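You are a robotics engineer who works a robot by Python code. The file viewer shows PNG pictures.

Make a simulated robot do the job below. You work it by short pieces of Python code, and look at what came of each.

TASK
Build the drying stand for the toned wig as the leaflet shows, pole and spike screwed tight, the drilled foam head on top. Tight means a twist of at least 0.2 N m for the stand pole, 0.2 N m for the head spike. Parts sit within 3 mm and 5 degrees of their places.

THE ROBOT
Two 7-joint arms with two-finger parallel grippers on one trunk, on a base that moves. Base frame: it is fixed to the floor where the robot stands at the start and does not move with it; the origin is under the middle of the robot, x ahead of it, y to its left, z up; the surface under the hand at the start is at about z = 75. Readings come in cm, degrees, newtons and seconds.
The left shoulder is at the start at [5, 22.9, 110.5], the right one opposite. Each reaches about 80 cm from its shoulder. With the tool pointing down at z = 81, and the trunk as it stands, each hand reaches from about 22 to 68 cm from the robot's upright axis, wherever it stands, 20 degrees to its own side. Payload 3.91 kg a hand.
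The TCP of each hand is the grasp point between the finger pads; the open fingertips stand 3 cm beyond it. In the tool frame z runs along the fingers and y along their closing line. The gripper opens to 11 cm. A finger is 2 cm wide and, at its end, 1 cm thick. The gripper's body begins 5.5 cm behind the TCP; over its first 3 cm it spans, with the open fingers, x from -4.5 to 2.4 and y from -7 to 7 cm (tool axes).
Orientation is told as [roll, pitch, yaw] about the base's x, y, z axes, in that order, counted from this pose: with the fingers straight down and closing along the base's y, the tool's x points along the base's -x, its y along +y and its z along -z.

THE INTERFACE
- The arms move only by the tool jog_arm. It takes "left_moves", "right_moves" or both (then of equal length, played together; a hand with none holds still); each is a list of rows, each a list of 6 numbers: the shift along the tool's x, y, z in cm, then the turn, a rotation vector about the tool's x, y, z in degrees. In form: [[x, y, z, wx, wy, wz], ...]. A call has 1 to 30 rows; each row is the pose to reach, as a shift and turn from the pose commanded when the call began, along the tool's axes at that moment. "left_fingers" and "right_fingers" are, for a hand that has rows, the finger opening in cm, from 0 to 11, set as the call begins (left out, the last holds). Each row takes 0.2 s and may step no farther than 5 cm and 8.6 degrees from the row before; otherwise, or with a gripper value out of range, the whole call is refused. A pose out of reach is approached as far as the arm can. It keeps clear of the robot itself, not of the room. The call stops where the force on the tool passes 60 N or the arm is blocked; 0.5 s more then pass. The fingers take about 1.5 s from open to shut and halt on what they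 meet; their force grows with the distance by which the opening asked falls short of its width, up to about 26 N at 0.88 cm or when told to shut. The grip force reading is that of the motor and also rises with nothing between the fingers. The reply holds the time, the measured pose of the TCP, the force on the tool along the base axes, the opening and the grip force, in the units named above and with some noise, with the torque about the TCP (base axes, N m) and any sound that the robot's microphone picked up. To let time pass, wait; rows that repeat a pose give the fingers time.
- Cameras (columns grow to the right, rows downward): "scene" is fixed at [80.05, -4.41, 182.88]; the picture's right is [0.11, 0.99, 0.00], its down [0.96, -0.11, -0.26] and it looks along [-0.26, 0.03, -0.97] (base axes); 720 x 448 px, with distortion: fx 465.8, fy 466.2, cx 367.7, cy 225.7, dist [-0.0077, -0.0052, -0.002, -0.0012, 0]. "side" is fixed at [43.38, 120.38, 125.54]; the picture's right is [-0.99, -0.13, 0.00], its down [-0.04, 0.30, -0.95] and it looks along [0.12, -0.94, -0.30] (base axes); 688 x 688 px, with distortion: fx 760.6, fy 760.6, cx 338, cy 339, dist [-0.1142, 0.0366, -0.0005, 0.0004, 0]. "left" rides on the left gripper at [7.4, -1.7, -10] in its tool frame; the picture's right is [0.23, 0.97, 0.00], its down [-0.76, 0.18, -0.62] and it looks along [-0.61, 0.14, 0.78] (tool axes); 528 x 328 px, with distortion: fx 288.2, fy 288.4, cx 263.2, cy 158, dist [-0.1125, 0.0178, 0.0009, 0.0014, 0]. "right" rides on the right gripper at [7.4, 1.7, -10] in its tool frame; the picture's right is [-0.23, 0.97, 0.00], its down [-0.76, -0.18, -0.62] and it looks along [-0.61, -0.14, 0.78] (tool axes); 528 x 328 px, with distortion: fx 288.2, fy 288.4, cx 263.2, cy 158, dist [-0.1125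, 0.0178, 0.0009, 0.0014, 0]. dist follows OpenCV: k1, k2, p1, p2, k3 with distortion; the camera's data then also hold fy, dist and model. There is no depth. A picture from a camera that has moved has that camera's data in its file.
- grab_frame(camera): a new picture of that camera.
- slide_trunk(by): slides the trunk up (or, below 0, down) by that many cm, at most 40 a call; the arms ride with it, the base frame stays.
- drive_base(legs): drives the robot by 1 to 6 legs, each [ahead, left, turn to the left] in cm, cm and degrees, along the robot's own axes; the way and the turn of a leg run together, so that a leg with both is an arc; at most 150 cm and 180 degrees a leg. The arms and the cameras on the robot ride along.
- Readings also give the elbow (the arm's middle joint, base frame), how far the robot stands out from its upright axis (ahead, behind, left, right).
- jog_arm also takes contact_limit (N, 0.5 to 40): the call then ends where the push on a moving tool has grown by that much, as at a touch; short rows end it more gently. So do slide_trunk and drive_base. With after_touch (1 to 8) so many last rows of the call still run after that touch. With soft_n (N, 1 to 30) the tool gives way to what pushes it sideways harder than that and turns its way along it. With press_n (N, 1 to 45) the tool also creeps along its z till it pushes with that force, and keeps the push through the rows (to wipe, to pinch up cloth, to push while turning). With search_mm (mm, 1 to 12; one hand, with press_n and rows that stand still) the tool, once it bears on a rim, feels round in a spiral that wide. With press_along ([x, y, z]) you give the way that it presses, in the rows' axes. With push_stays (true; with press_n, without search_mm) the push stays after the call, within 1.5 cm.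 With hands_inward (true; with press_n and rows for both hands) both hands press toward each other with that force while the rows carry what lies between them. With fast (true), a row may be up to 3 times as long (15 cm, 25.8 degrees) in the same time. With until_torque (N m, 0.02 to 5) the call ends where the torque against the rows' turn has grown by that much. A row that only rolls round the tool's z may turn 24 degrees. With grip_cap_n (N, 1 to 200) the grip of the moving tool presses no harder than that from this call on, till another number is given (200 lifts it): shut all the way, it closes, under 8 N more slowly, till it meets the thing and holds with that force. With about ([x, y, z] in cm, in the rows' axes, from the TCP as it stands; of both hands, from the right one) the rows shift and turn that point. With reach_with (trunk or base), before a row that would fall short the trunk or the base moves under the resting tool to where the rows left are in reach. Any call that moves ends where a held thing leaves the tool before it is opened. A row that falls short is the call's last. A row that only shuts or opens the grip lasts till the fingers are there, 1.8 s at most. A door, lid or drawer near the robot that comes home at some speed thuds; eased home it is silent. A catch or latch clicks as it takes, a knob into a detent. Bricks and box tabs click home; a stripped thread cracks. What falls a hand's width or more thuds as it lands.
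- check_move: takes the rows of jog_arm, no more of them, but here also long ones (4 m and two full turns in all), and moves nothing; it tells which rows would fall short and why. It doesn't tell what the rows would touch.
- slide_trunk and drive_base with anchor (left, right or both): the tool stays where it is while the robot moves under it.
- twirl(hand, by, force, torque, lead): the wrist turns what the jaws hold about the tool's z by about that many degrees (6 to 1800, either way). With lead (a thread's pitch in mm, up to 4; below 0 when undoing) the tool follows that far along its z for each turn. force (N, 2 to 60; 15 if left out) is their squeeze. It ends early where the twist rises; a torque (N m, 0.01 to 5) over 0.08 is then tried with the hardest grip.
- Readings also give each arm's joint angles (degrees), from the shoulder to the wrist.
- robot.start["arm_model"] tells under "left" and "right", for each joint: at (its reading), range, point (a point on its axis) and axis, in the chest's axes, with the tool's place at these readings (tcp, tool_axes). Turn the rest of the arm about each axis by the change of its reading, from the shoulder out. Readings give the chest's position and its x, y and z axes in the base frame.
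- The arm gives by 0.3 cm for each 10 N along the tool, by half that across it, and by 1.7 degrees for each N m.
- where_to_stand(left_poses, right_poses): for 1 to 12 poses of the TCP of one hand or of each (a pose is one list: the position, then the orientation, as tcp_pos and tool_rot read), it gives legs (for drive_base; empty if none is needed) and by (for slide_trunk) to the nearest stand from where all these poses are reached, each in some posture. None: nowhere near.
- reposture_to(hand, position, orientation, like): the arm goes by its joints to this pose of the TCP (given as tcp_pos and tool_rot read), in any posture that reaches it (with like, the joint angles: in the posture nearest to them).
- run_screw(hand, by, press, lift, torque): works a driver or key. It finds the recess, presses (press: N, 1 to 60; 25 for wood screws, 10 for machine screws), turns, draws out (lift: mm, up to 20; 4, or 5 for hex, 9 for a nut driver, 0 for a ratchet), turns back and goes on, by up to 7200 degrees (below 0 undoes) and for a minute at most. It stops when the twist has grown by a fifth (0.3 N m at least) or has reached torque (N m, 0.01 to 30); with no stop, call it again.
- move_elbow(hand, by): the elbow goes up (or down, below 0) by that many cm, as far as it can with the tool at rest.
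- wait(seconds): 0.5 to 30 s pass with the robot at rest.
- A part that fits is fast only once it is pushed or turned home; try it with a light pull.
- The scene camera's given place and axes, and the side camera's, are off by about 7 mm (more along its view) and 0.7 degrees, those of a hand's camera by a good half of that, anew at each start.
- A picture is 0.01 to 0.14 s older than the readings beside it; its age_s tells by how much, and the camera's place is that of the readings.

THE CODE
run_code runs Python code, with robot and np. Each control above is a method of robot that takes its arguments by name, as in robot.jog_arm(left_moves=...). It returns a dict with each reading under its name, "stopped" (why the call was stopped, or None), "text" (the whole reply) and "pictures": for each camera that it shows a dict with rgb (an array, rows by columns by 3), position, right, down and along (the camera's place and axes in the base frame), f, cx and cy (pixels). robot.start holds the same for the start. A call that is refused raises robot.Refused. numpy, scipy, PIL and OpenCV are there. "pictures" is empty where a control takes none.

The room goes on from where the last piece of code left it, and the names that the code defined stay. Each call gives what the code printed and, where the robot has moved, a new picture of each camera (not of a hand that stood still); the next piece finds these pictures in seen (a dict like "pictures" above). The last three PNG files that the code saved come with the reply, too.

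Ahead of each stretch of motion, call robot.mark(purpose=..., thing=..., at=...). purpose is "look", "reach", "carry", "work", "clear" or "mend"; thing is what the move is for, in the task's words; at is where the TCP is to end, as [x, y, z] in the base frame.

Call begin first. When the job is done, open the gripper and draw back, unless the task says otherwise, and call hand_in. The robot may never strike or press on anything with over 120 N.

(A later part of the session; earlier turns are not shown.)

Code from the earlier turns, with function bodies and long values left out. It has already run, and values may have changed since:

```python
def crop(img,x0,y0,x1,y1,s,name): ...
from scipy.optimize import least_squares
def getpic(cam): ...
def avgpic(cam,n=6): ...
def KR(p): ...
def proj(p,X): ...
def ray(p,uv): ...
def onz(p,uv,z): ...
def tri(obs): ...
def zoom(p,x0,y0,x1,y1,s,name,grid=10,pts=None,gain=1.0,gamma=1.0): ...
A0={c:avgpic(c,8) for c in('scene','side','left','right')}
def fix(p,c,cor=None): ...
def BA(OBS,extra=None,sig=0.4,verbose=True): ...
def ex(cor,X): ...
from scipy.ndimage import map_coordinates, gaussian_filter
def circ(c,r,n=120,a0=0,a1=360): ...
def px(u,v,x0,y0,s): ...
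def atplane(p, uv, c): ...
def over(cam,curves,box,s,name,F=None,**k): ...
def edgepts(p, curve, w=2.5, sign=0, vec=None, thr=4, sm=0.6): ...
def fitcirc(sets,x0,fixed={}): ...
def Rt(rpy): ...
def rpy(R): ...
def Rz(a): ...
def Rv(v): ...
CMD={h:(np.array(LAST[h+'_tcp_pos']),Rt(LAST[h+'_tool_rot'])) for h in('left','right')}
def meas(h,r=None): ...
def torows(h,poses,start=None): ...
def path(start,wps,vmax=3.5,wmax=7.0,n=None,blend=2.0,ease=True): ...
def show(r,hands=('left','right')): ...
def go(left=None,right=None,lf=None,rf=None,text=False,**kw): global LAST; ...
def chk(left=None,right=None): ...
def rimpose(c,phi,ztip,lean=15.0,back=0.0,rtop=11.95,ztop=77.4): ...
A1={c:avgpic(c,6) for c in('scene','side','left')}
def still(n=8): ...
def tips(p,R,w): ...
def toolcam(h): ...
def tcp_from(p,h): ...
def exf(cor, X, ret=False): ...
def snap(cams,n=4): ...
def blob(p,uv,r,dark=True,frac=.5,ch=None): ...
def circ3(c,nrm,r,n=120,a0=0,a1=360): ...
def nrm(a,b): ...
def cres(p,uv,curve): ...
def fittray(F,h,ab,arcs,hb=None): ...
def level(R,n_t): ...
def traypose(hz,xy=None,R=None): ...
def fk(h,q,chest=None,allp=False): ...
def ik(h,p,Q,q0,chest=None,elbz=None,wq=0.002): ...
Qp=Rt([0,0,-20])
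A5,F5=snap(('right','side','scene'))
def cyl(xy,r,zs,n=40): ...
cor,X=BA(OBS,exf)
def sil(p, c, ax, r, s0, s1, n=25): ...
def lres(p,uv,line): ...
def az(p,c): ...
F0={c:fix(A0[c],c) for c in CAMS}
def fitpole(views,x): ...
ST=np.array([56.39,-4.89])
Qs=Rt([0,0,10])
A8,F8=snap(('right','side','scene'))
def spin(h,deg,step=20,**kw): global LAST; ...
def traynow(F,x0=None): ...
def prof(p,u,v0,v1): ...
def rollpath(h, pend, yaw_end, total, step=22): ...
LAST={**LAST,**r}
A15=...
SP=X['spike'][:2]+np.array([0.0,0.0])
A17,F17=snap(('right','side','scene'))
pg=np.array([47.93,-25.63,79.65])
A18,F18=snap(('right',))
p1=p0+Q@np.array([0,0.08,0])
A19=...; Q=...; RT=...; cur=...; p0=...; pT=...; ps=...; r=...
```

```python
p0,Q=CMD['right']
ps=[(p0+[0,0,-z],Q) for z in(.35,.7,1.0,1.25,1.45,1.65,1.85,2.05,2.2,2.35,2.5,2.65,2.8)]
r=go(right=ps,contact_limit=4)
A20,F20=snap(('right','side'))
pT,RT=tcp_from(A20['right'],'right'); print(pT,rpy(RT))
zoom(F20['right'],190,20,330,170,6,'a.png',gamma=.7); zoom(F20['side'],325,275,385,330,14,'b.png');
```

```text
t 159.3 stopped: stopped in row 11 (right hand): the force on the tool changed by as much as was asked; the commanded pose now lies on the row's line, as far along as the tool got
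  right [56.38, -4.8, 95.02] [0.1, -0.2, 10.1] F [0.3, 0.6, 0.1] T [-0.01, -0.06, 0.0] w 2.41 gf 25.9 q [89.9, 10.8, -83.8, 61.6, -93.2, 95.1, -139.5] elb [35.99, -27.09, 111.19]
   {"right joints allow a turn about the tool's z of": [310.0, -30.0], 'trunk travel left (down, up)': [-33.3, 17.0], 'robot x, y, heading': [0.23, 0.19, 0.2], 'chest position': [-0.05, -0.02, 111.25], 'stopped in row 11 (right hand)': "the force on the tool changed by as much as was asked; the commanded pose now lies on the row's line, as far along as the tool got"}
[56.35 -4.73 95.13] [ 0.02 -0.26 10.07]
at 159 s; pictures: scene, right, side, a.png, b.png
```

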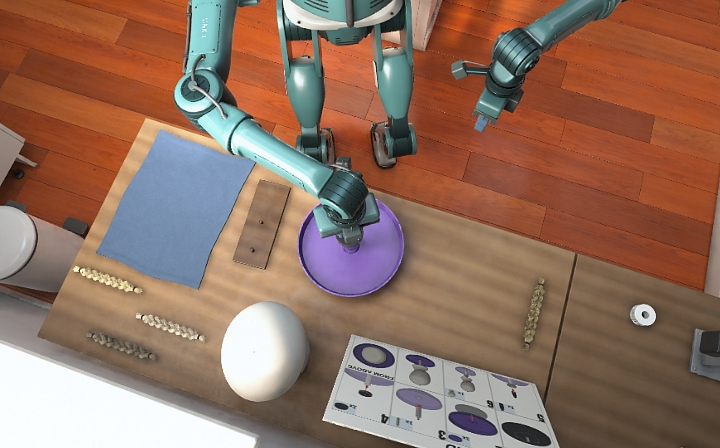

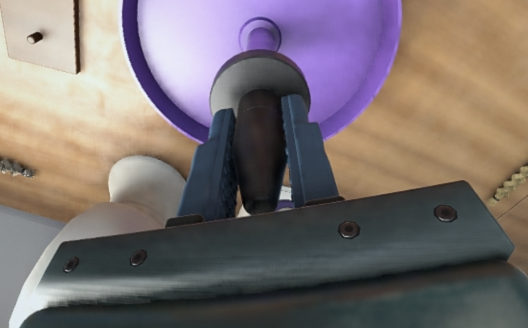

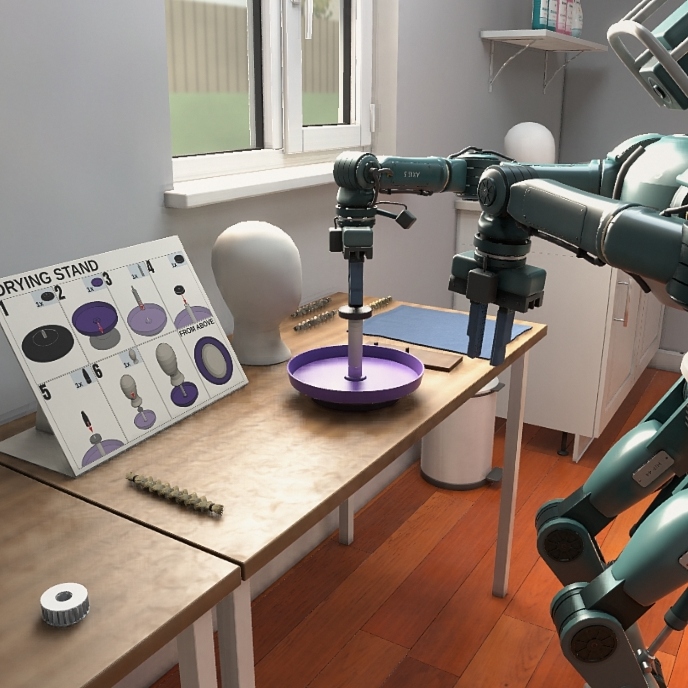

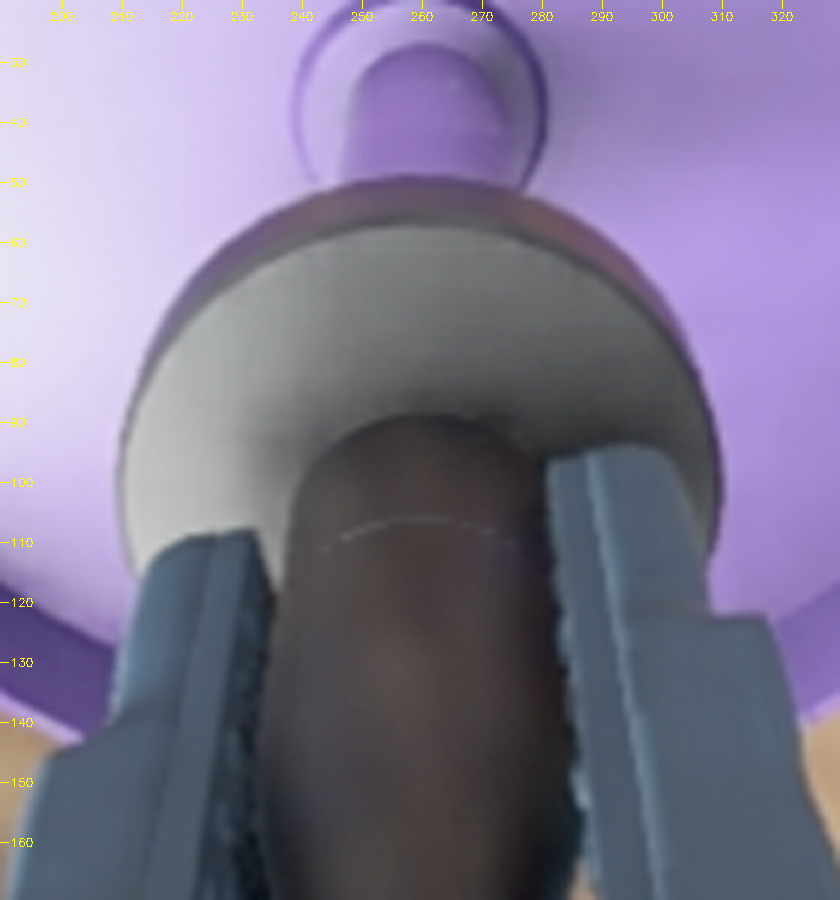

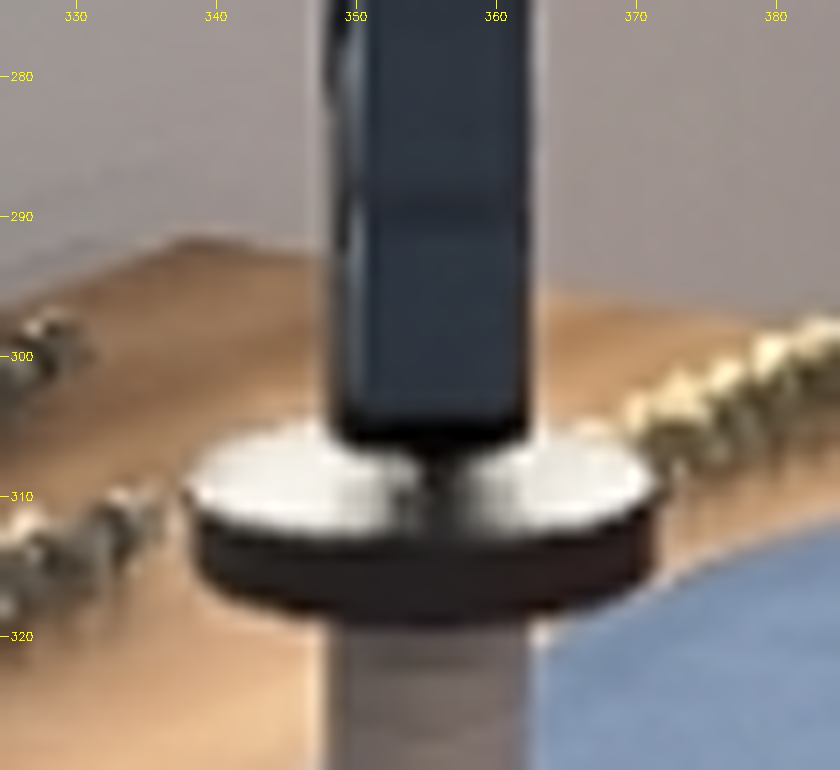

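```python
robot.mark(purpose='work',thing='head spike',at=[56.38,-4.85,94.5])
r=spin('right',280,press_n=4,until_torque=0.15)
G=snap(('side',))[1]; zoom(G['side'],325,275,385,330,12,'a.png')
if r['stopped'] is None:
    r=robot.twirl(hand='right',by=1800,force=15,torque=0.3,lead=1.4); LAST={**LAST,**r}; CMD['right']=meas('right'); show(r,['right'])
    A21,F21=snap(('right','side','scene')); traynow(F21)
    zoom(F21['side'],325,260,385,330,12,'b.png');
```

```text
t 162.6 stopped: None
  right [56.35, -4.94, 95.03] [0.1, -0.2, 89.9] F [-2.2, 3.3, 3.5] T [-0.08, -0.04, -0.02] w 2.41 gf 26.2 q [87.3, 10.4, -79.1, 61.3, -97.2, 97.6, 140.4] elb [35.6, -26.64, 109.96]
   {"right joints allow a turn about the tool's z of": [30.0, -310.0], 'trunk travel left (down, up)': [-33.3, 17.0], 'robot x, y, heading': [0.23, 0.19, 0.2], 'chest position': [-0.09, 0.0, 111.25]}
t 226.8 stopped: None
  right [56.32, -4.94, 94.53] [0.4, -0.5, 79.4] F [0.6, -0.5, -0.2] T [-0.02, -0.01, 0.02] w 3.87 gf 0.0 q [89.6, 11.0, -84.4, 61.4, -92.3, 94.4, 150.9] elb [35.81, -26.69, 111.26]
   {'trunk travel left (down, up)': [-33.3, 17.0], 'robot x, y, heading': [0.23, 0.19, 0.2], 'chest position': [-0.05, -0.02, 111.25], 'fingers rolled': 1090.0, 'strokes': 7}
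tray [56.37 -4.99 78.43 -0.12  0.08] 0.0980193470738285 199
at 227 s; pictures: scene, right, side, a.png, b.png
```

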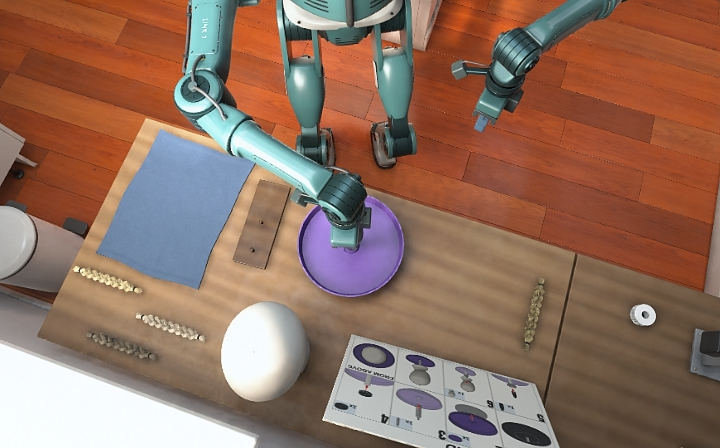

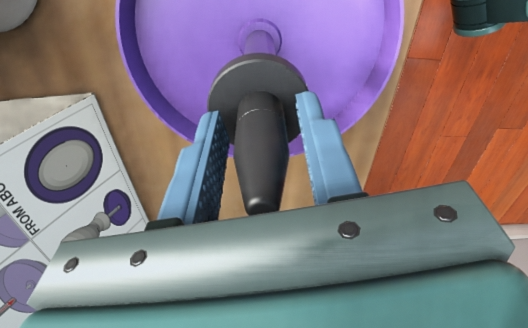

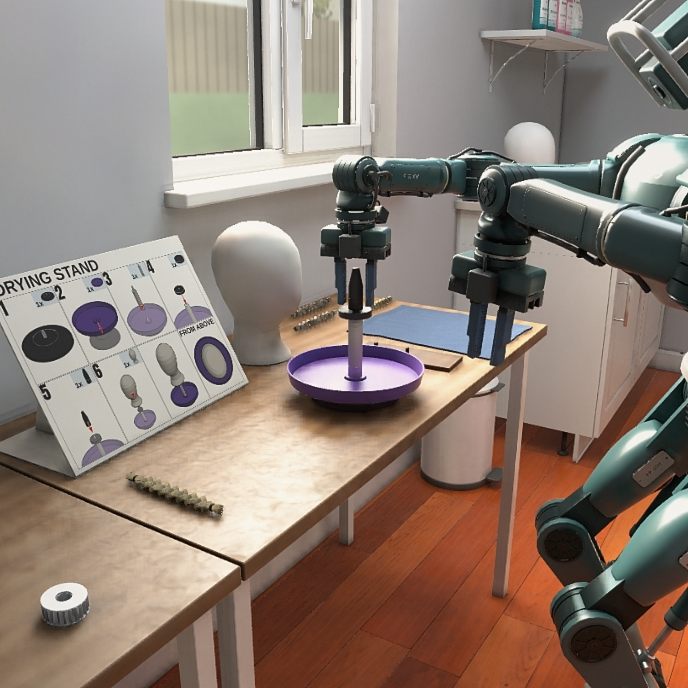

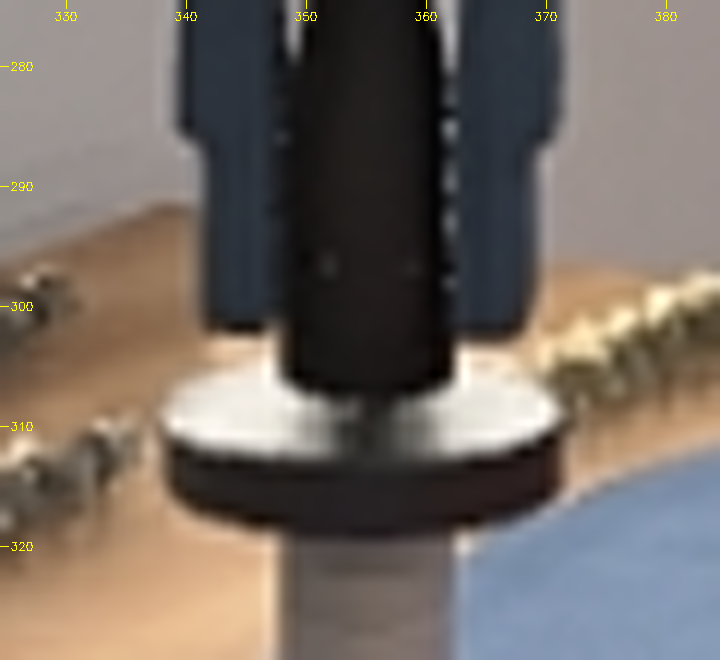

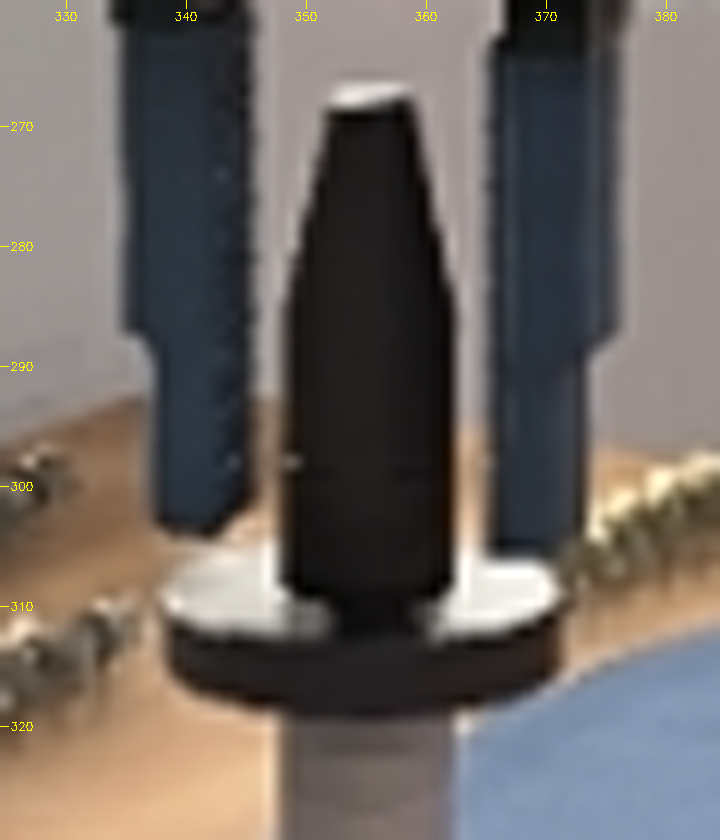

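```python
r=robot.twirl(hand='right',by=900,force=15,torque=0.32,lead=1.25); LAST={**LAST,**r}; CMD['right']=meas('right'); show(r,['right']); print(r['text'][-200:])
A22,F22=snap(('right','side','scene')); traynow(F22)
zoom(F22['side'],325,260,385,330,12,'b.png');
```

```text
t 260.4 stopped: the twist at the wrist rose to the torque asked for
  right [56.2, -4.53, 94.57] [-0.1, -0.9, 108.8] F [0.2, -0.3, -0.7] T [-0.02, 0.04, 0.0] w 3.81 gf 0.0 q [90.0, 10.8, -85.1, 61.7, -91.6, 93.8, 121.9] elb [35.82, -26.79, 111.4]
   {'trunk travel left (down, up)': [-33.3, 17.0], 'robot x, y, heading': [0.23, 0.19, 0.2], 'chest position': [-0.05, -0.02, 111.25], 'fingers rolled': 320.0, 'strokes': 4}
.3]
chest position: [-0.05, -0.02, 111.25]
chest axes: [[1.0, 0.0, 0.0], [0.0, 1.0, 0.0], [0.0, 0.0, 1.0]]
fingers rolled: 320.0
strokes: 4
stopped: the twist at the wrist rose to the torque asked for
tray [56.37 -4.99 78.43 -0.12  0.08] 0.09581523903489281 199
at 260 s; pictures: scene, right, side, b.png
```

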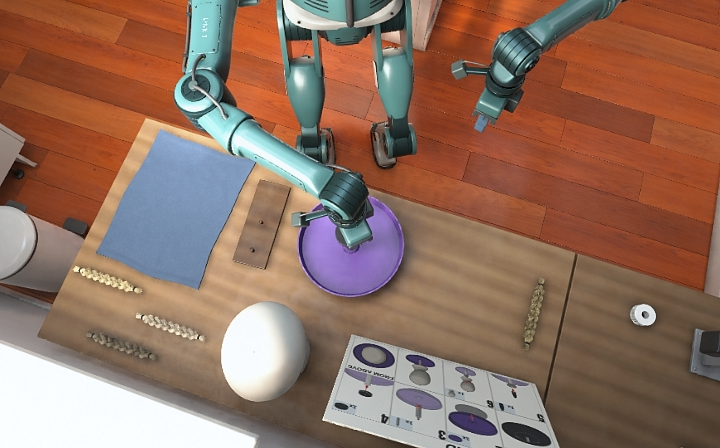

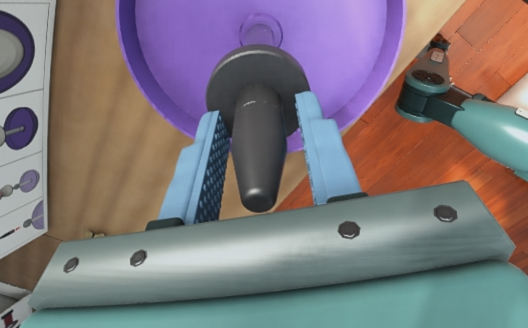

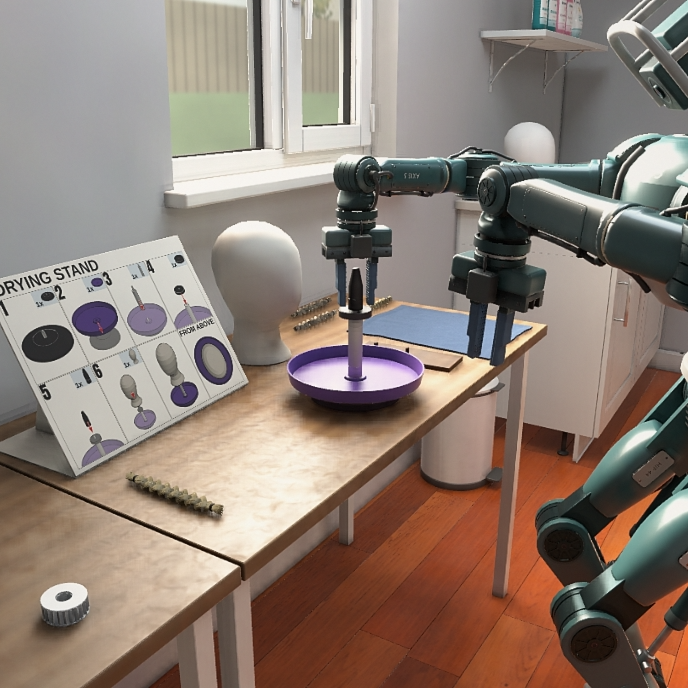

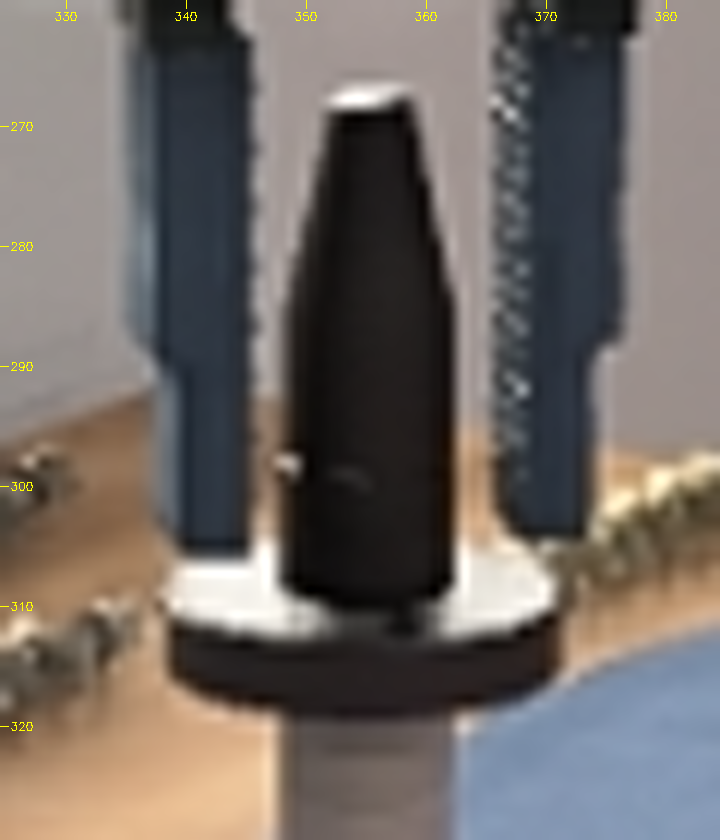

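```python
for F in(F21,F22): print(np.round(F['side']['rgb'][263:272,354:357].astype(float).mean((1,2))), np.round(F['side']['rgb'][306:314,350:352].astype(float).mean((1,2))))
print(np.round(F0['side']['rgb'][315:324,406:409].astype(float).mean((1,2))))
print(atplane(F22['side'],[(355.2,267.5)],np.r_[ST,0]), atplane(fix(A0['side'],'side'),[(407.6,319.6)],X['spike']))
SC=np.array([56.45,-4.93])
cur=cyl(SC,1.22,[90.62])+cyl(SC,2.87,[90.62])+cyl(SC,.6,[97.85],16)
over('side',cur,(325,260,385,330),12,'a.png',F=F22)
zoom(A19['right'],0,120,240,328,4,'b.png',gamma=.8)
zoom(A8['right'],0,130,240,328,4,'c.png',gamma=.8);
```

```text
[154. 153. 153. 149. 216. 168.  28.  21.  27.] [20. 20. 13. 11. 89. 98. 93. 50.]
[155. 154. 153. 149. 217. 224.  35.  16.  24.] [ 16.  16.   9.  18. 141. 169. 142.  61.]
[156. 155. 157. 155. 185. 175.  49.  39.  42.]
[[-0.1  97.88]] [[-0.01 83.01]]
at 260 s; pictures: a.png, b.png, c.png
```

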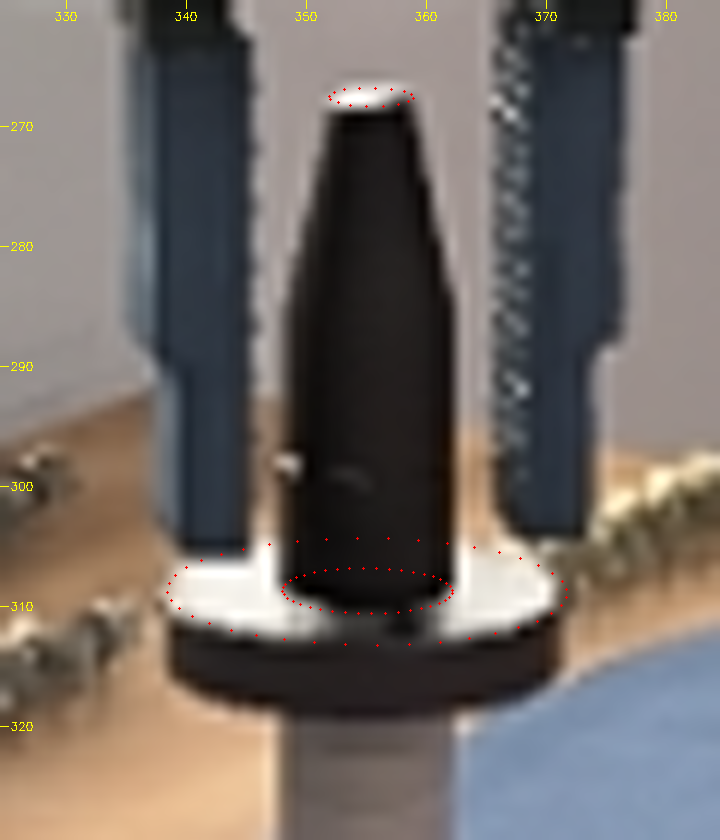

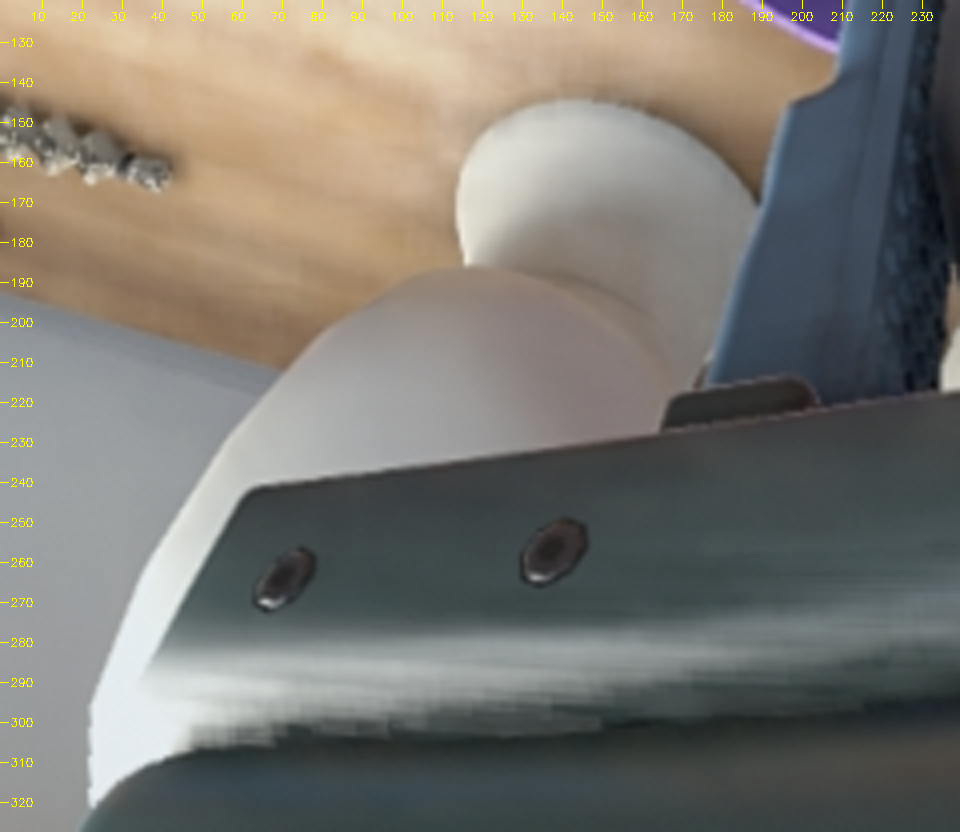

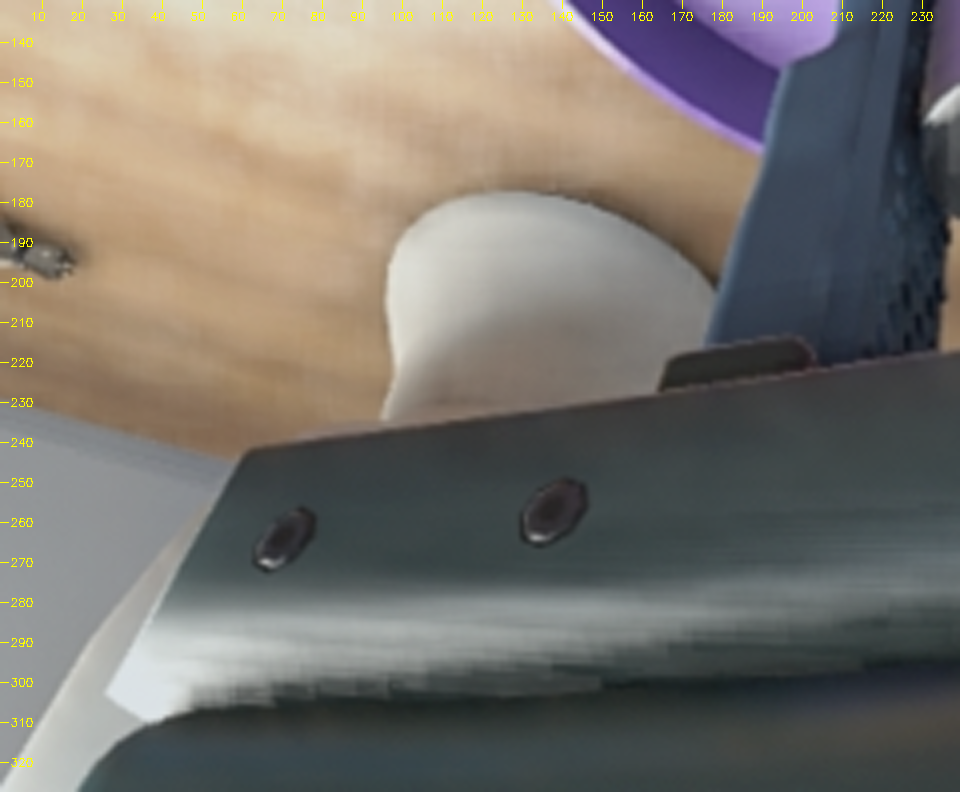

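```python
pe=np.array([56.32,-4.87,94.5]); Qe=Rt([0,0,108.8])
r=go(right=[(pe,Qe)]*2,rf=0)
r=spin('right',24,step=1.5,until_torque=0.32)
```

```text
t 261.0 stopped: None
  right [56.26, -4.91, 94.64] [-0.1, -0.1, 108.8] F [1.8, 1.3, 0.7] T [0.22, 0.21, -0.06] w 2.44 gf 26.0 q [90.2, 11.1, -85.4, 62.0, -92.0, 94.0, 122.0] elb [35.57, -26.97, 111.42]
   {"right joints allow a turn about the tool's z of": [50.0, -290.0], 'trunk travel left (down, up)': [-33.3, 17.0], 'robot x, y, heading': [0.23, 0.19, 0.2], 'chest position': [-0.01, 0.0, 111.25]}
t 262.5 stopped: stopped in row 4 (right hand): the torque grew by the amount asked; the commanded pose is now the measured one
  right [56.28, -4.94, 94.64] [-0.1, -0.1, 105.3] F [-0.4, 1.6, 0.1] T [0.01, -0.02, -0.14] w 2.41 gf 26.1 q [90.2, 10.9, -85.4, 61.7, -92.0, 94.0, 125.5] elb [36.0, -26.83, 111.19]
   {"right joints allow a turn about the tool's z of": [40.0, -290.0], 'trunk travel left (down, up)': [-33.3, 17.0], 'robot x, y, heading': [0.23, 0.19, 0.2], 'chest position': [-0.05, -0.02, 111.25], 'stopped in row 4 (right hand)': 'the torque grew by the amount asked; the commanded pose is now the measured one'}
at 263 s; pictures: scene, right, side
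```

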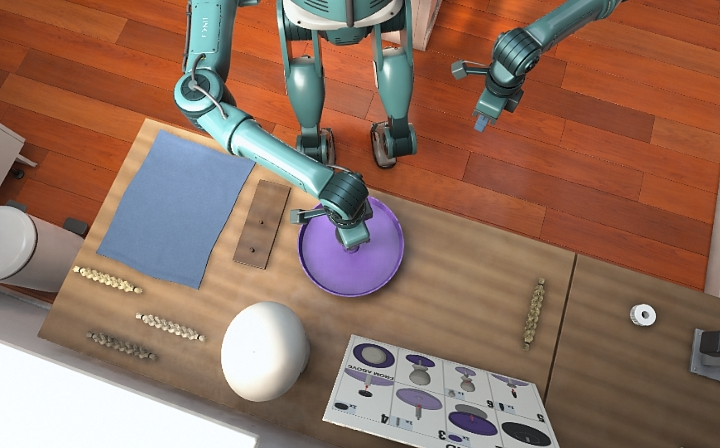

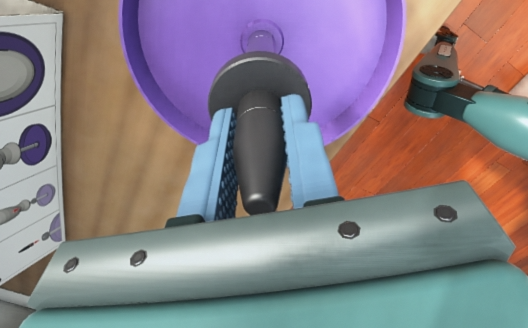

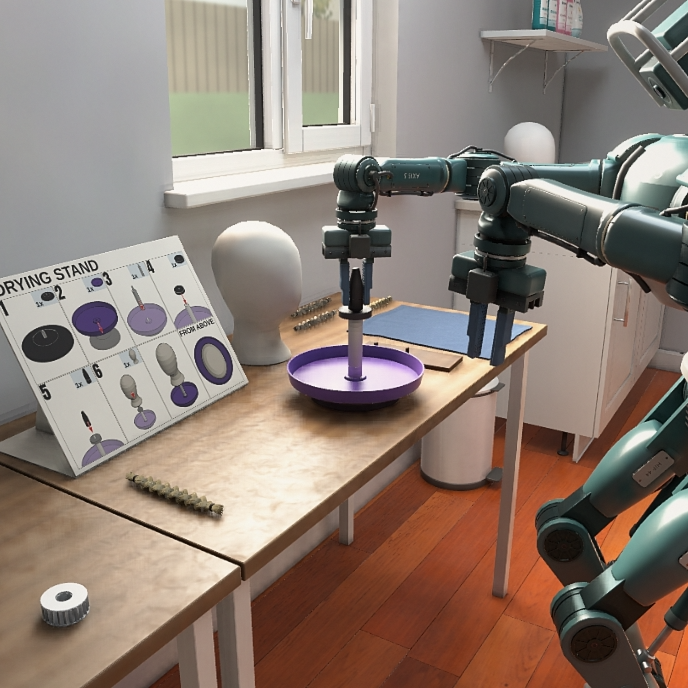

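```python
zoom(A1['side'],490,110,580,215,9,'a.png')
zoom(A15['right'],100,140,260,250,7,'b.png',gamma=.8)
zoom(A0['side'],90,330,250,440,7,'c.png',gamma=.9);
```

```text
at 263 s; pictures: a.png, b.png, c.png
```

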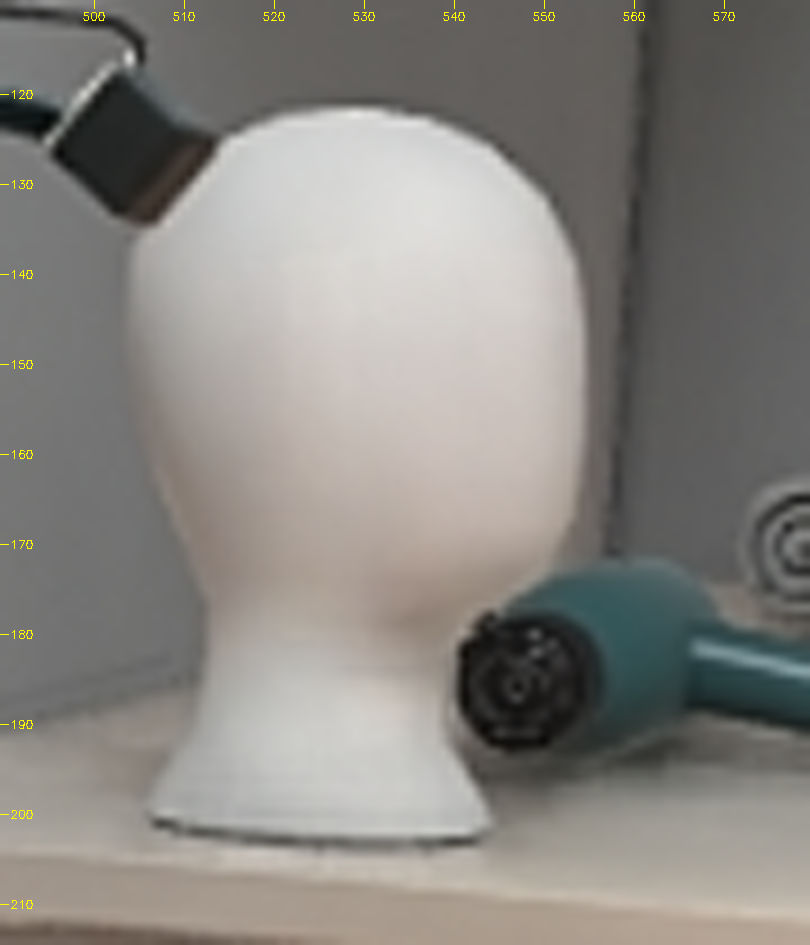

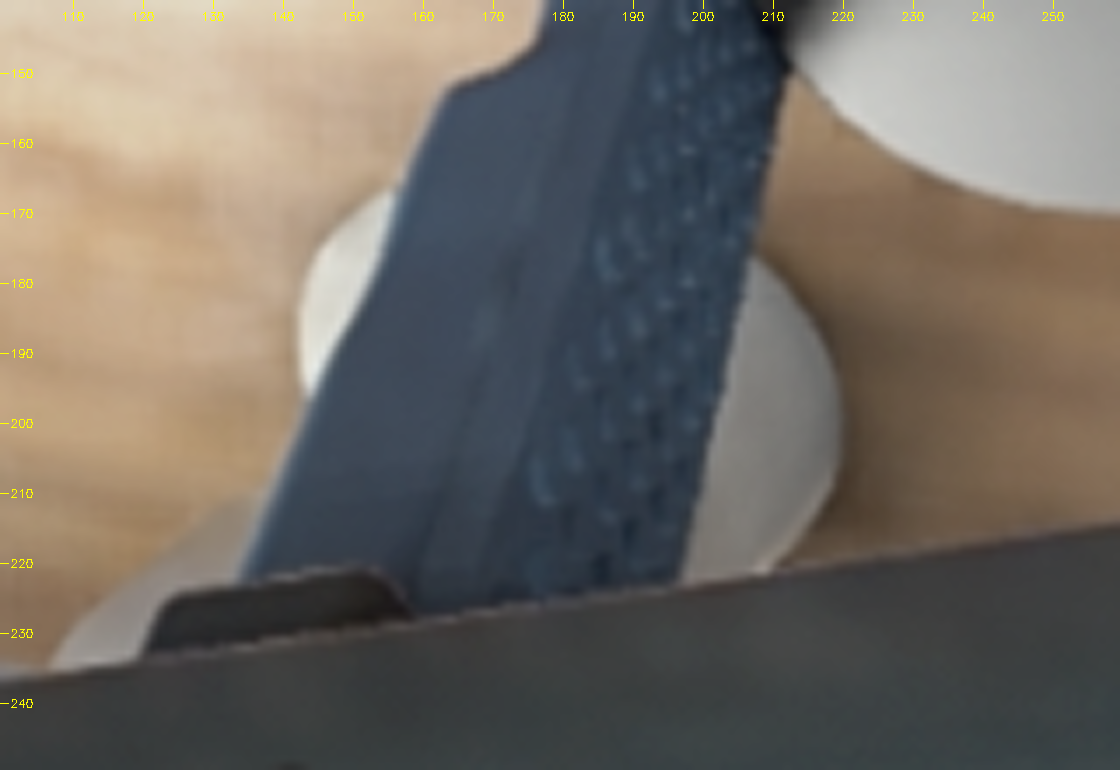

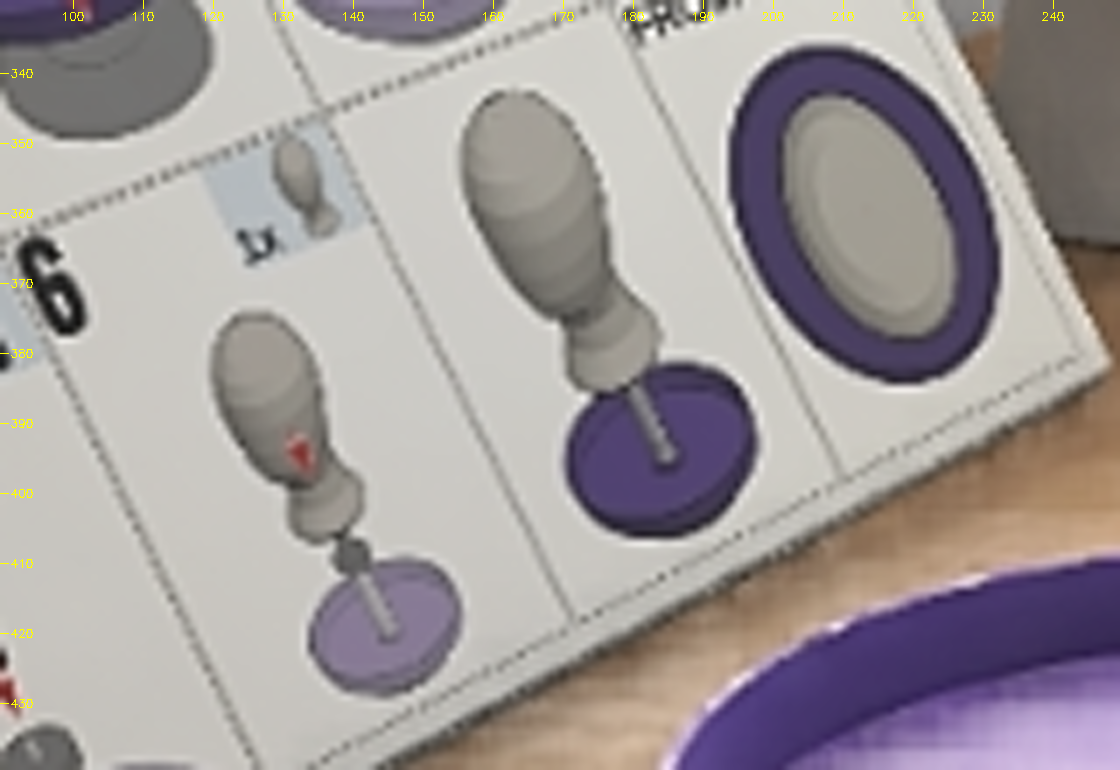

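```python
def refine(p,pts,w=1.8):
    pts=np.array(pts,float); img=p['rgb'].astype(float); t=np.gradient(pts,axis=0); t/=np.linalg.norm(t,axis=1,keepdims=True); n=np.c_[t[:,1],-t[:,0]]
    s=np.arange(-w,w+.01,.1); ch=[gaussian_filter(img[...,i],.6) for i in range(3)]; out=[]
    for q,nn in zip(pts,n):
        xy=q+s[:,None]*nn; pr=np.stack([map_coordinates(c,[xy[:,1],xy[:,0]],order=3,prefilter=False) for c in ch],1)
        m=np.linalg.norm(np.gradient(pr,.1,axis=0),axis=1); i=np.argmax(m); out.append(xy[i] if 0<i<len(s)-1 else q)
    return np.array(out)
def dens(pts,k=2):
    pts=np.array(pts,float); u=np.linspace(0,len(pts)-1,(len(pts)-1)*k+1); return np.stack([np.interp(u,np.arange(len(pts)),pts[:,i]) for i in(0,1)],1)
HS=[]
def addsil(A,c,pts,x0,y0,s):
    p=fix(A[c],c); HS.append((p,refine(p,dens([px(*q,x0,y0,s) for q in pts]))))
addsil(A0,'side',[(376,850),(382,800),(384,760),(385,710),(358,660),(330,610),(280,505),(258,430),(248,370),(256,290),(290,218),(350,163),(420,132),(500,125),(580,131),(660,170),(720,215),(770,295),(783,370),(791,450),(790,530),(788,590),(760,660),(700,710),(660,755)],170,200,6)
addsil(A0,'side',[(768,350),(778,410),(795,480),(845,545),(900,610),(914,660)],215,300,12)
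addsil(A0,'side',[(900,705),(820,745),(720,772),(600,783),(480,783),(340,772)],215,300,12)
addsil(A0,'scene',[(800,375),(765,290),(700,205),(620,155),(510,128),(420,143),(320,190),(240,260),(175,360),(135,470),(128,570),(150,700),(205,815),(300,900),(430,937),(550,912),(650,850),(720,775),(765,705)],205,285,8)
addsil(A0,'scene',[(785,690),(822,620),(840,530),(832,440)],205,285,8)
addsil(A0,'right',[(318,1035),(290,995),(284,950),(300,905),(340,865),(390,840),(450,832),(510,848),(548,880),(563,930),(553,990)],240,0,5)
addsil(A19,'right',[(464,255),(456,205),(468,155),(510,118),(580,99),(650,112),(710,150),(750,200)],0,120,4)
addsil(A19,'right',[(440,271),(390,288),(325,330),(275,378),(225,440),(180,510),(140,580),(110,655),(91,720),(91,790)],0,120,4)
addsil(A8,'right',[(384,415),(395,370),(387,300),(395,245),(440,205),(510,190),(590,200),(660,232),(710,280)],0,130,4)
addsil(A15,'right',[(308,385),(298,320),(315,255),(360,208),(385,192)],100,140,7)
addsil(A15,'right',[(760,260),(810,315),(842,400),(835,475),(800,535),(775,565)],100,140,7)
addsil(A5,'right',[(45,895),(0,868),(-30,820),(-62,745),(-55,680),(-10,620),(40,578),(78,552)],350,0,5) 
addsil(A5,'right',[(55,905),(45,945),(37,985)],350,0,5)
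addsil(A0,'left',[(345,672),(345,635),(365,595),(400,568),(440,557),(465,557)],0,0,5)
addsil(A0,'left',[(330,682),(270,692),(200,720),(110,775),(50,830),(5,880)],0,0,5)
ZL=np.array([74.97,75.8,77.5,79.5,81,82.5,84.5,87,90,93,96,99,101,101.9])
a0=np.array([6,6,5,4.6,4.7,5.6,7,8.2,8.8,9,8.6,7,4.5,1.5]); b0=np.array([6.3,6.3,5,4.4,4.4,4.8,5.6,6.5,7.1,7.4,7.1,5.8,3.7,1.2]); c0=np.array([0,0,0,0,.3,1,1.6,1.5,1,.5,.4,.3,.3,.3]); n_=len(ZL)
zz=np.arange(ZL[0],ZL[-1],.03)
RAYS=np.vstack([np.c_[np.tile(p['position'],(len(uv),1)),ray(p,uv)] for p,uv in HS])
tt=(zz[None]-RAYS[:,2:3])/RAYS[:,5:6]; RX=RAYS[:,0:1]+tt*RAYS[:,3:4]; RY=RAYS[:,1:2]+tt*RAYS[:,4:5]
def hsd(h,x,y,z):
    a,b,c=[np.interp(z,ZL,h[3+k*n_:3+(k+1)*n_]) for k in range(3)]; co,si=np.cos(np.radians(h[2])),np.sin(np.radians(h[2]))
    u=(x-h[0])*co+(y-h[1])*si-c; v=-(x-h[0])*si+(y-h[1])*co; k=np.hypot(u/a,v/b)
    return (k-1)*k/np.maximum(np.hypot(u/a**2,v/b**2),1e-9)
h0=np.r_[78.3,-23,170,a0,b0,c0]
def f(h):
    d=(h-h0)[3:].reshape(3,n_)
    return np.r_[hsd(h,RX,RY,zz[None]).min(1)/.1,d.ravel()/1.2,np.diff(d,axis=1).ravel()/.5,h[3+2*n_:3+2*n_+2]/.02]
s=least_squares(f,h0,loss='soft_l1',f_scale=1.5,max_nfev=40); HM=s.x; sd=np.sqrt(np.diag(np.linalg.inv(s.jac.T@s.jac)))
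print(HM[:3],sd[:3]); print(np.c_[ZL,HM[3:].reshape(3,n_).T,sd[3:].reshape(3,n_).T]); 
i=0
for p,uv in HS: print(np.round(s.fun[i:i+len(uv)].mean()*.1,2),np.round(np.abs(s.fun[i:i+len(uv)]).max()*.1,2),end=' | '); i+=len(uv)
def headrings(h,levels=None,n=60):
    out=[]
    for z in (ZL if levels is None else levels):
        a,b,c=[np.interp(z,ZL,h[3+k*n_:3+(k+1)*n_]) for k in range(3)]; t=np.linspace(0,2*np.pi,n,endpoint=False)
        out.append(np.c_[c+a*np.cos(t),b*np.sin(t),np.full(n,z)]@Rz(h[2]).T+[h[0],h[1],0])
    return out
Fx={'side':fix(A0['side'],'side'),'scene':fix(A0['scene'],'scene'),'right':fix(A19['right'],'right')}
over('side',headrings(HM),(190,210,320,375),6,'a.png',F=Fx); over('scene',headrings(HM),(205,285,330,415),7,'b.png',F=Fx); over('right',headrings(HM),(0,120,240,328),4,'c.png',F=Fx);
```

```text
[ 78.2  -22.8  172.78] [0.04 0.02 0.8 ]
[[ 74.97   6.59   5.92   0.     0.06   0.03   0.02]
 [ 75.8    6.84   5.96  -0.     0.07   0.03   0.02]
 [ 77.5    4.99   5.07  -0.2    0.12   0.11   0.11]
 [ 79.5    4.8    4.33  -0.2    0.08   0.16   0.08]
 [ 81.     4.54   4.34  -0.26   0.09   0.32   0.09]
 [ 82.5    4.72   4.38   0.1    0.1    0.4    0.1 ]
 [ 84.5    6.57   4.93   1.26   0.07   0.12   0.07]
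 [ 87.     7.94   5.85   1.24   0.07   0.1    0.07]
 [ 90.     8.44   7.17   0.66   0.08   0.09   0.08]
 [ 93.     9.02   7.39   0.35   0.05   0.08   0.06]
 [ 96.     8.74   7.54   0.08   0.04   0.04   0.05]
 [ 99.     7.73   6.16  -0.1    0.09   0.15   0.09]
 [101.     5.41   5.01  -0.26   0.13   0.6    0.13]
 [101.9    3.11   5.05  -1.09   0.15   0.13   0.12]]
-0.01 0.54 | -0.05 0.34 | -0.4 0.76 | -0.01 0.19 | 0.09 0.29 | -0.0 0.2 | 0.08 0.2 | -0.02 0.19 | -0.08 0.26 | 0.08 0.17 | 0.01 0.14 | -0.04 0.34 | -0.06 0.12 | 0.05 0.16 | 0.05 0.13 |
at 263 s; pictures: a.png, b.png, c.png
```

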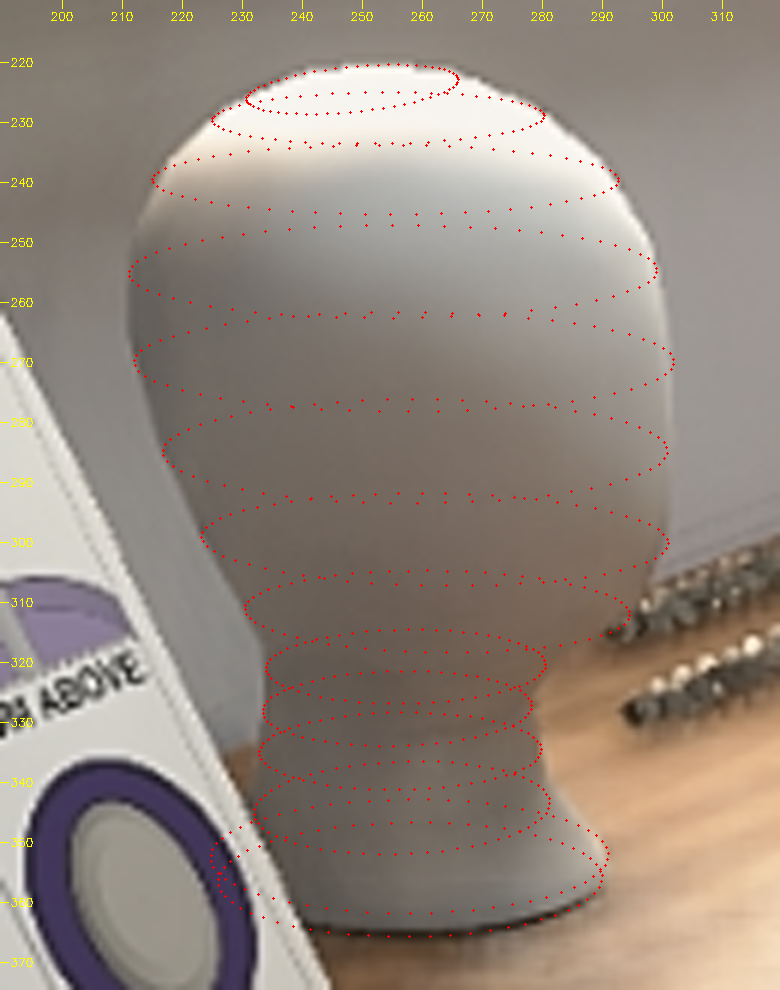

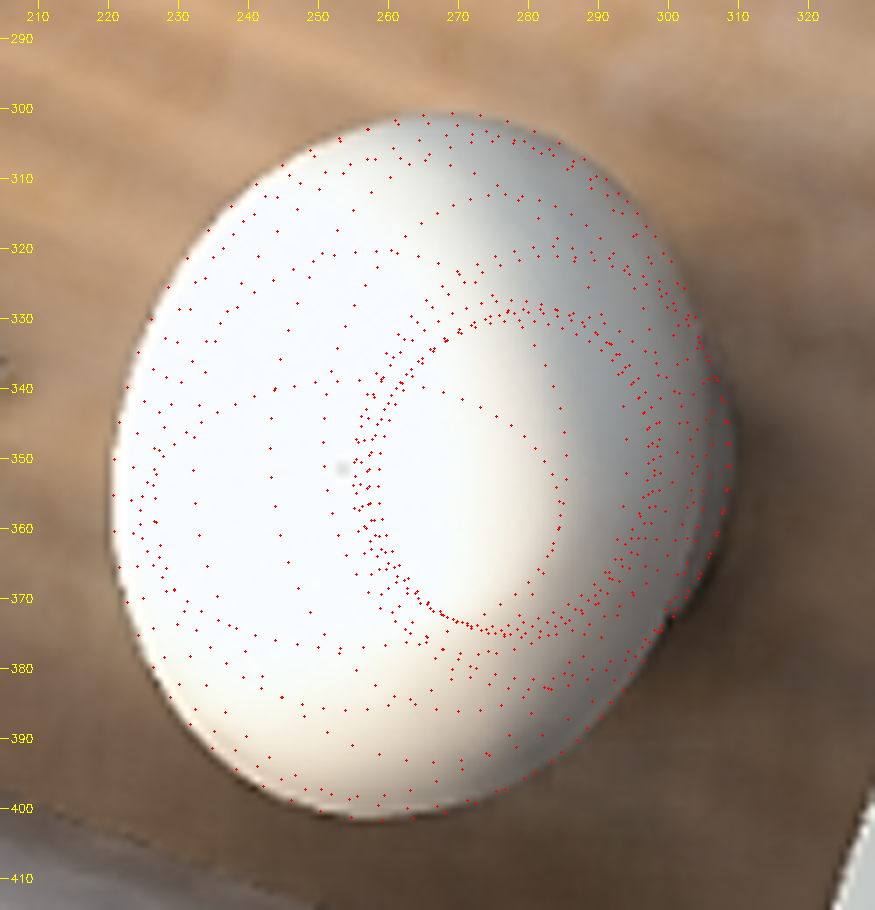

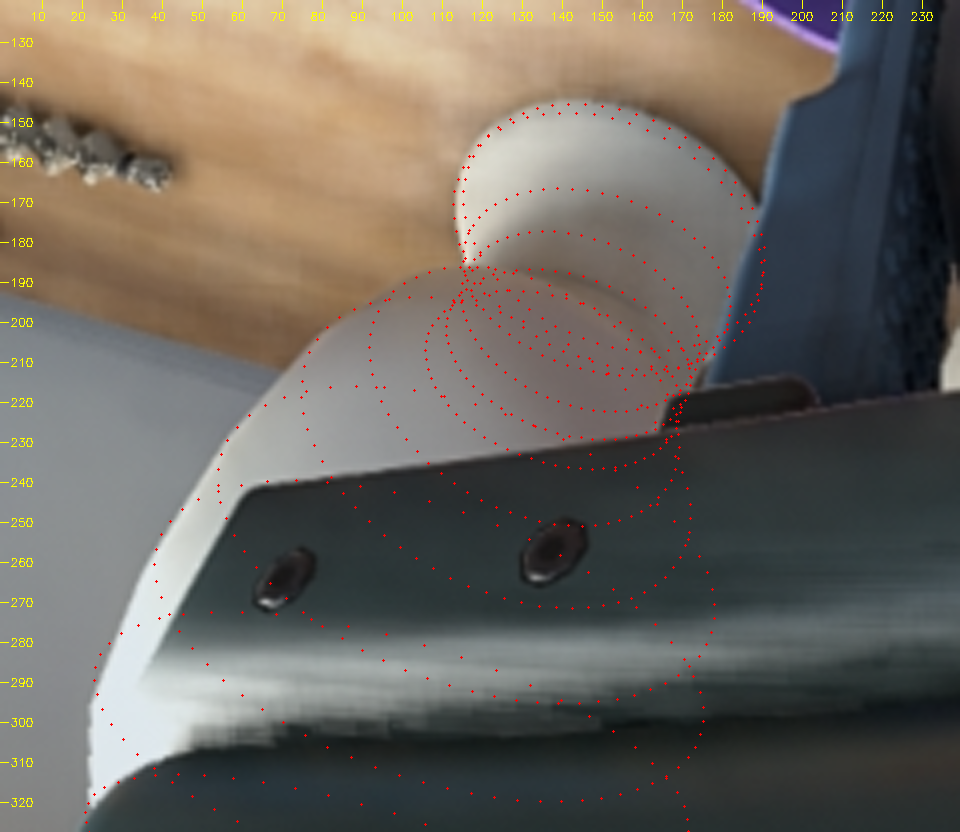

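```python
pT,RT=tcp_from(A15['right'],'right'); S=fix(A15['side'],'side')
grid=np.array([pT+RT@[x,0,z] for x in np.arange(-6,15,1.) for z in np.arange(-26,4,1.) if x%2==0 and z%2==0])
zoom(S,320,130,440,305,6,'a.png',pts=np.vstack([proj(S,grid)]),gamma=.7)
print(proj(S,pT),proj(S,pT+RT@[7.35,1.72,-10]),proj(S,pT+RT@[0,0,-19]))
def totool(uv,y=0):
    d=ray(S,uv); o=RT.T@(S['position']-pT); d=d@RT; t=(y-o[1])/d[:,1]; return o+d*t[:,None]
S2=snap(('side','scene'))[1]
zoom(S2['side'],440,130,688,688,2,'b.png',grid=20)
print(tri([(S2['side'],(562,545)),(S2['scene'],(315,150))]),tri([(S2['side'],(585,640)),(S2['scene'],(395,150))]))
```

```text
[[355.66 273.95]] [[399.98 217.65]] [[356.52 160.18]]
(array([ 15.08, -13.46,  41.04]), [array([ 1.5, -0.5]), array([0.2, 0.9])]) (array([15.81, 13.03, 38.78]), [array([-4.8,  1.6]), array([-0.4, -2.5])])
at 263 s; pictures: a.png, b.png
```

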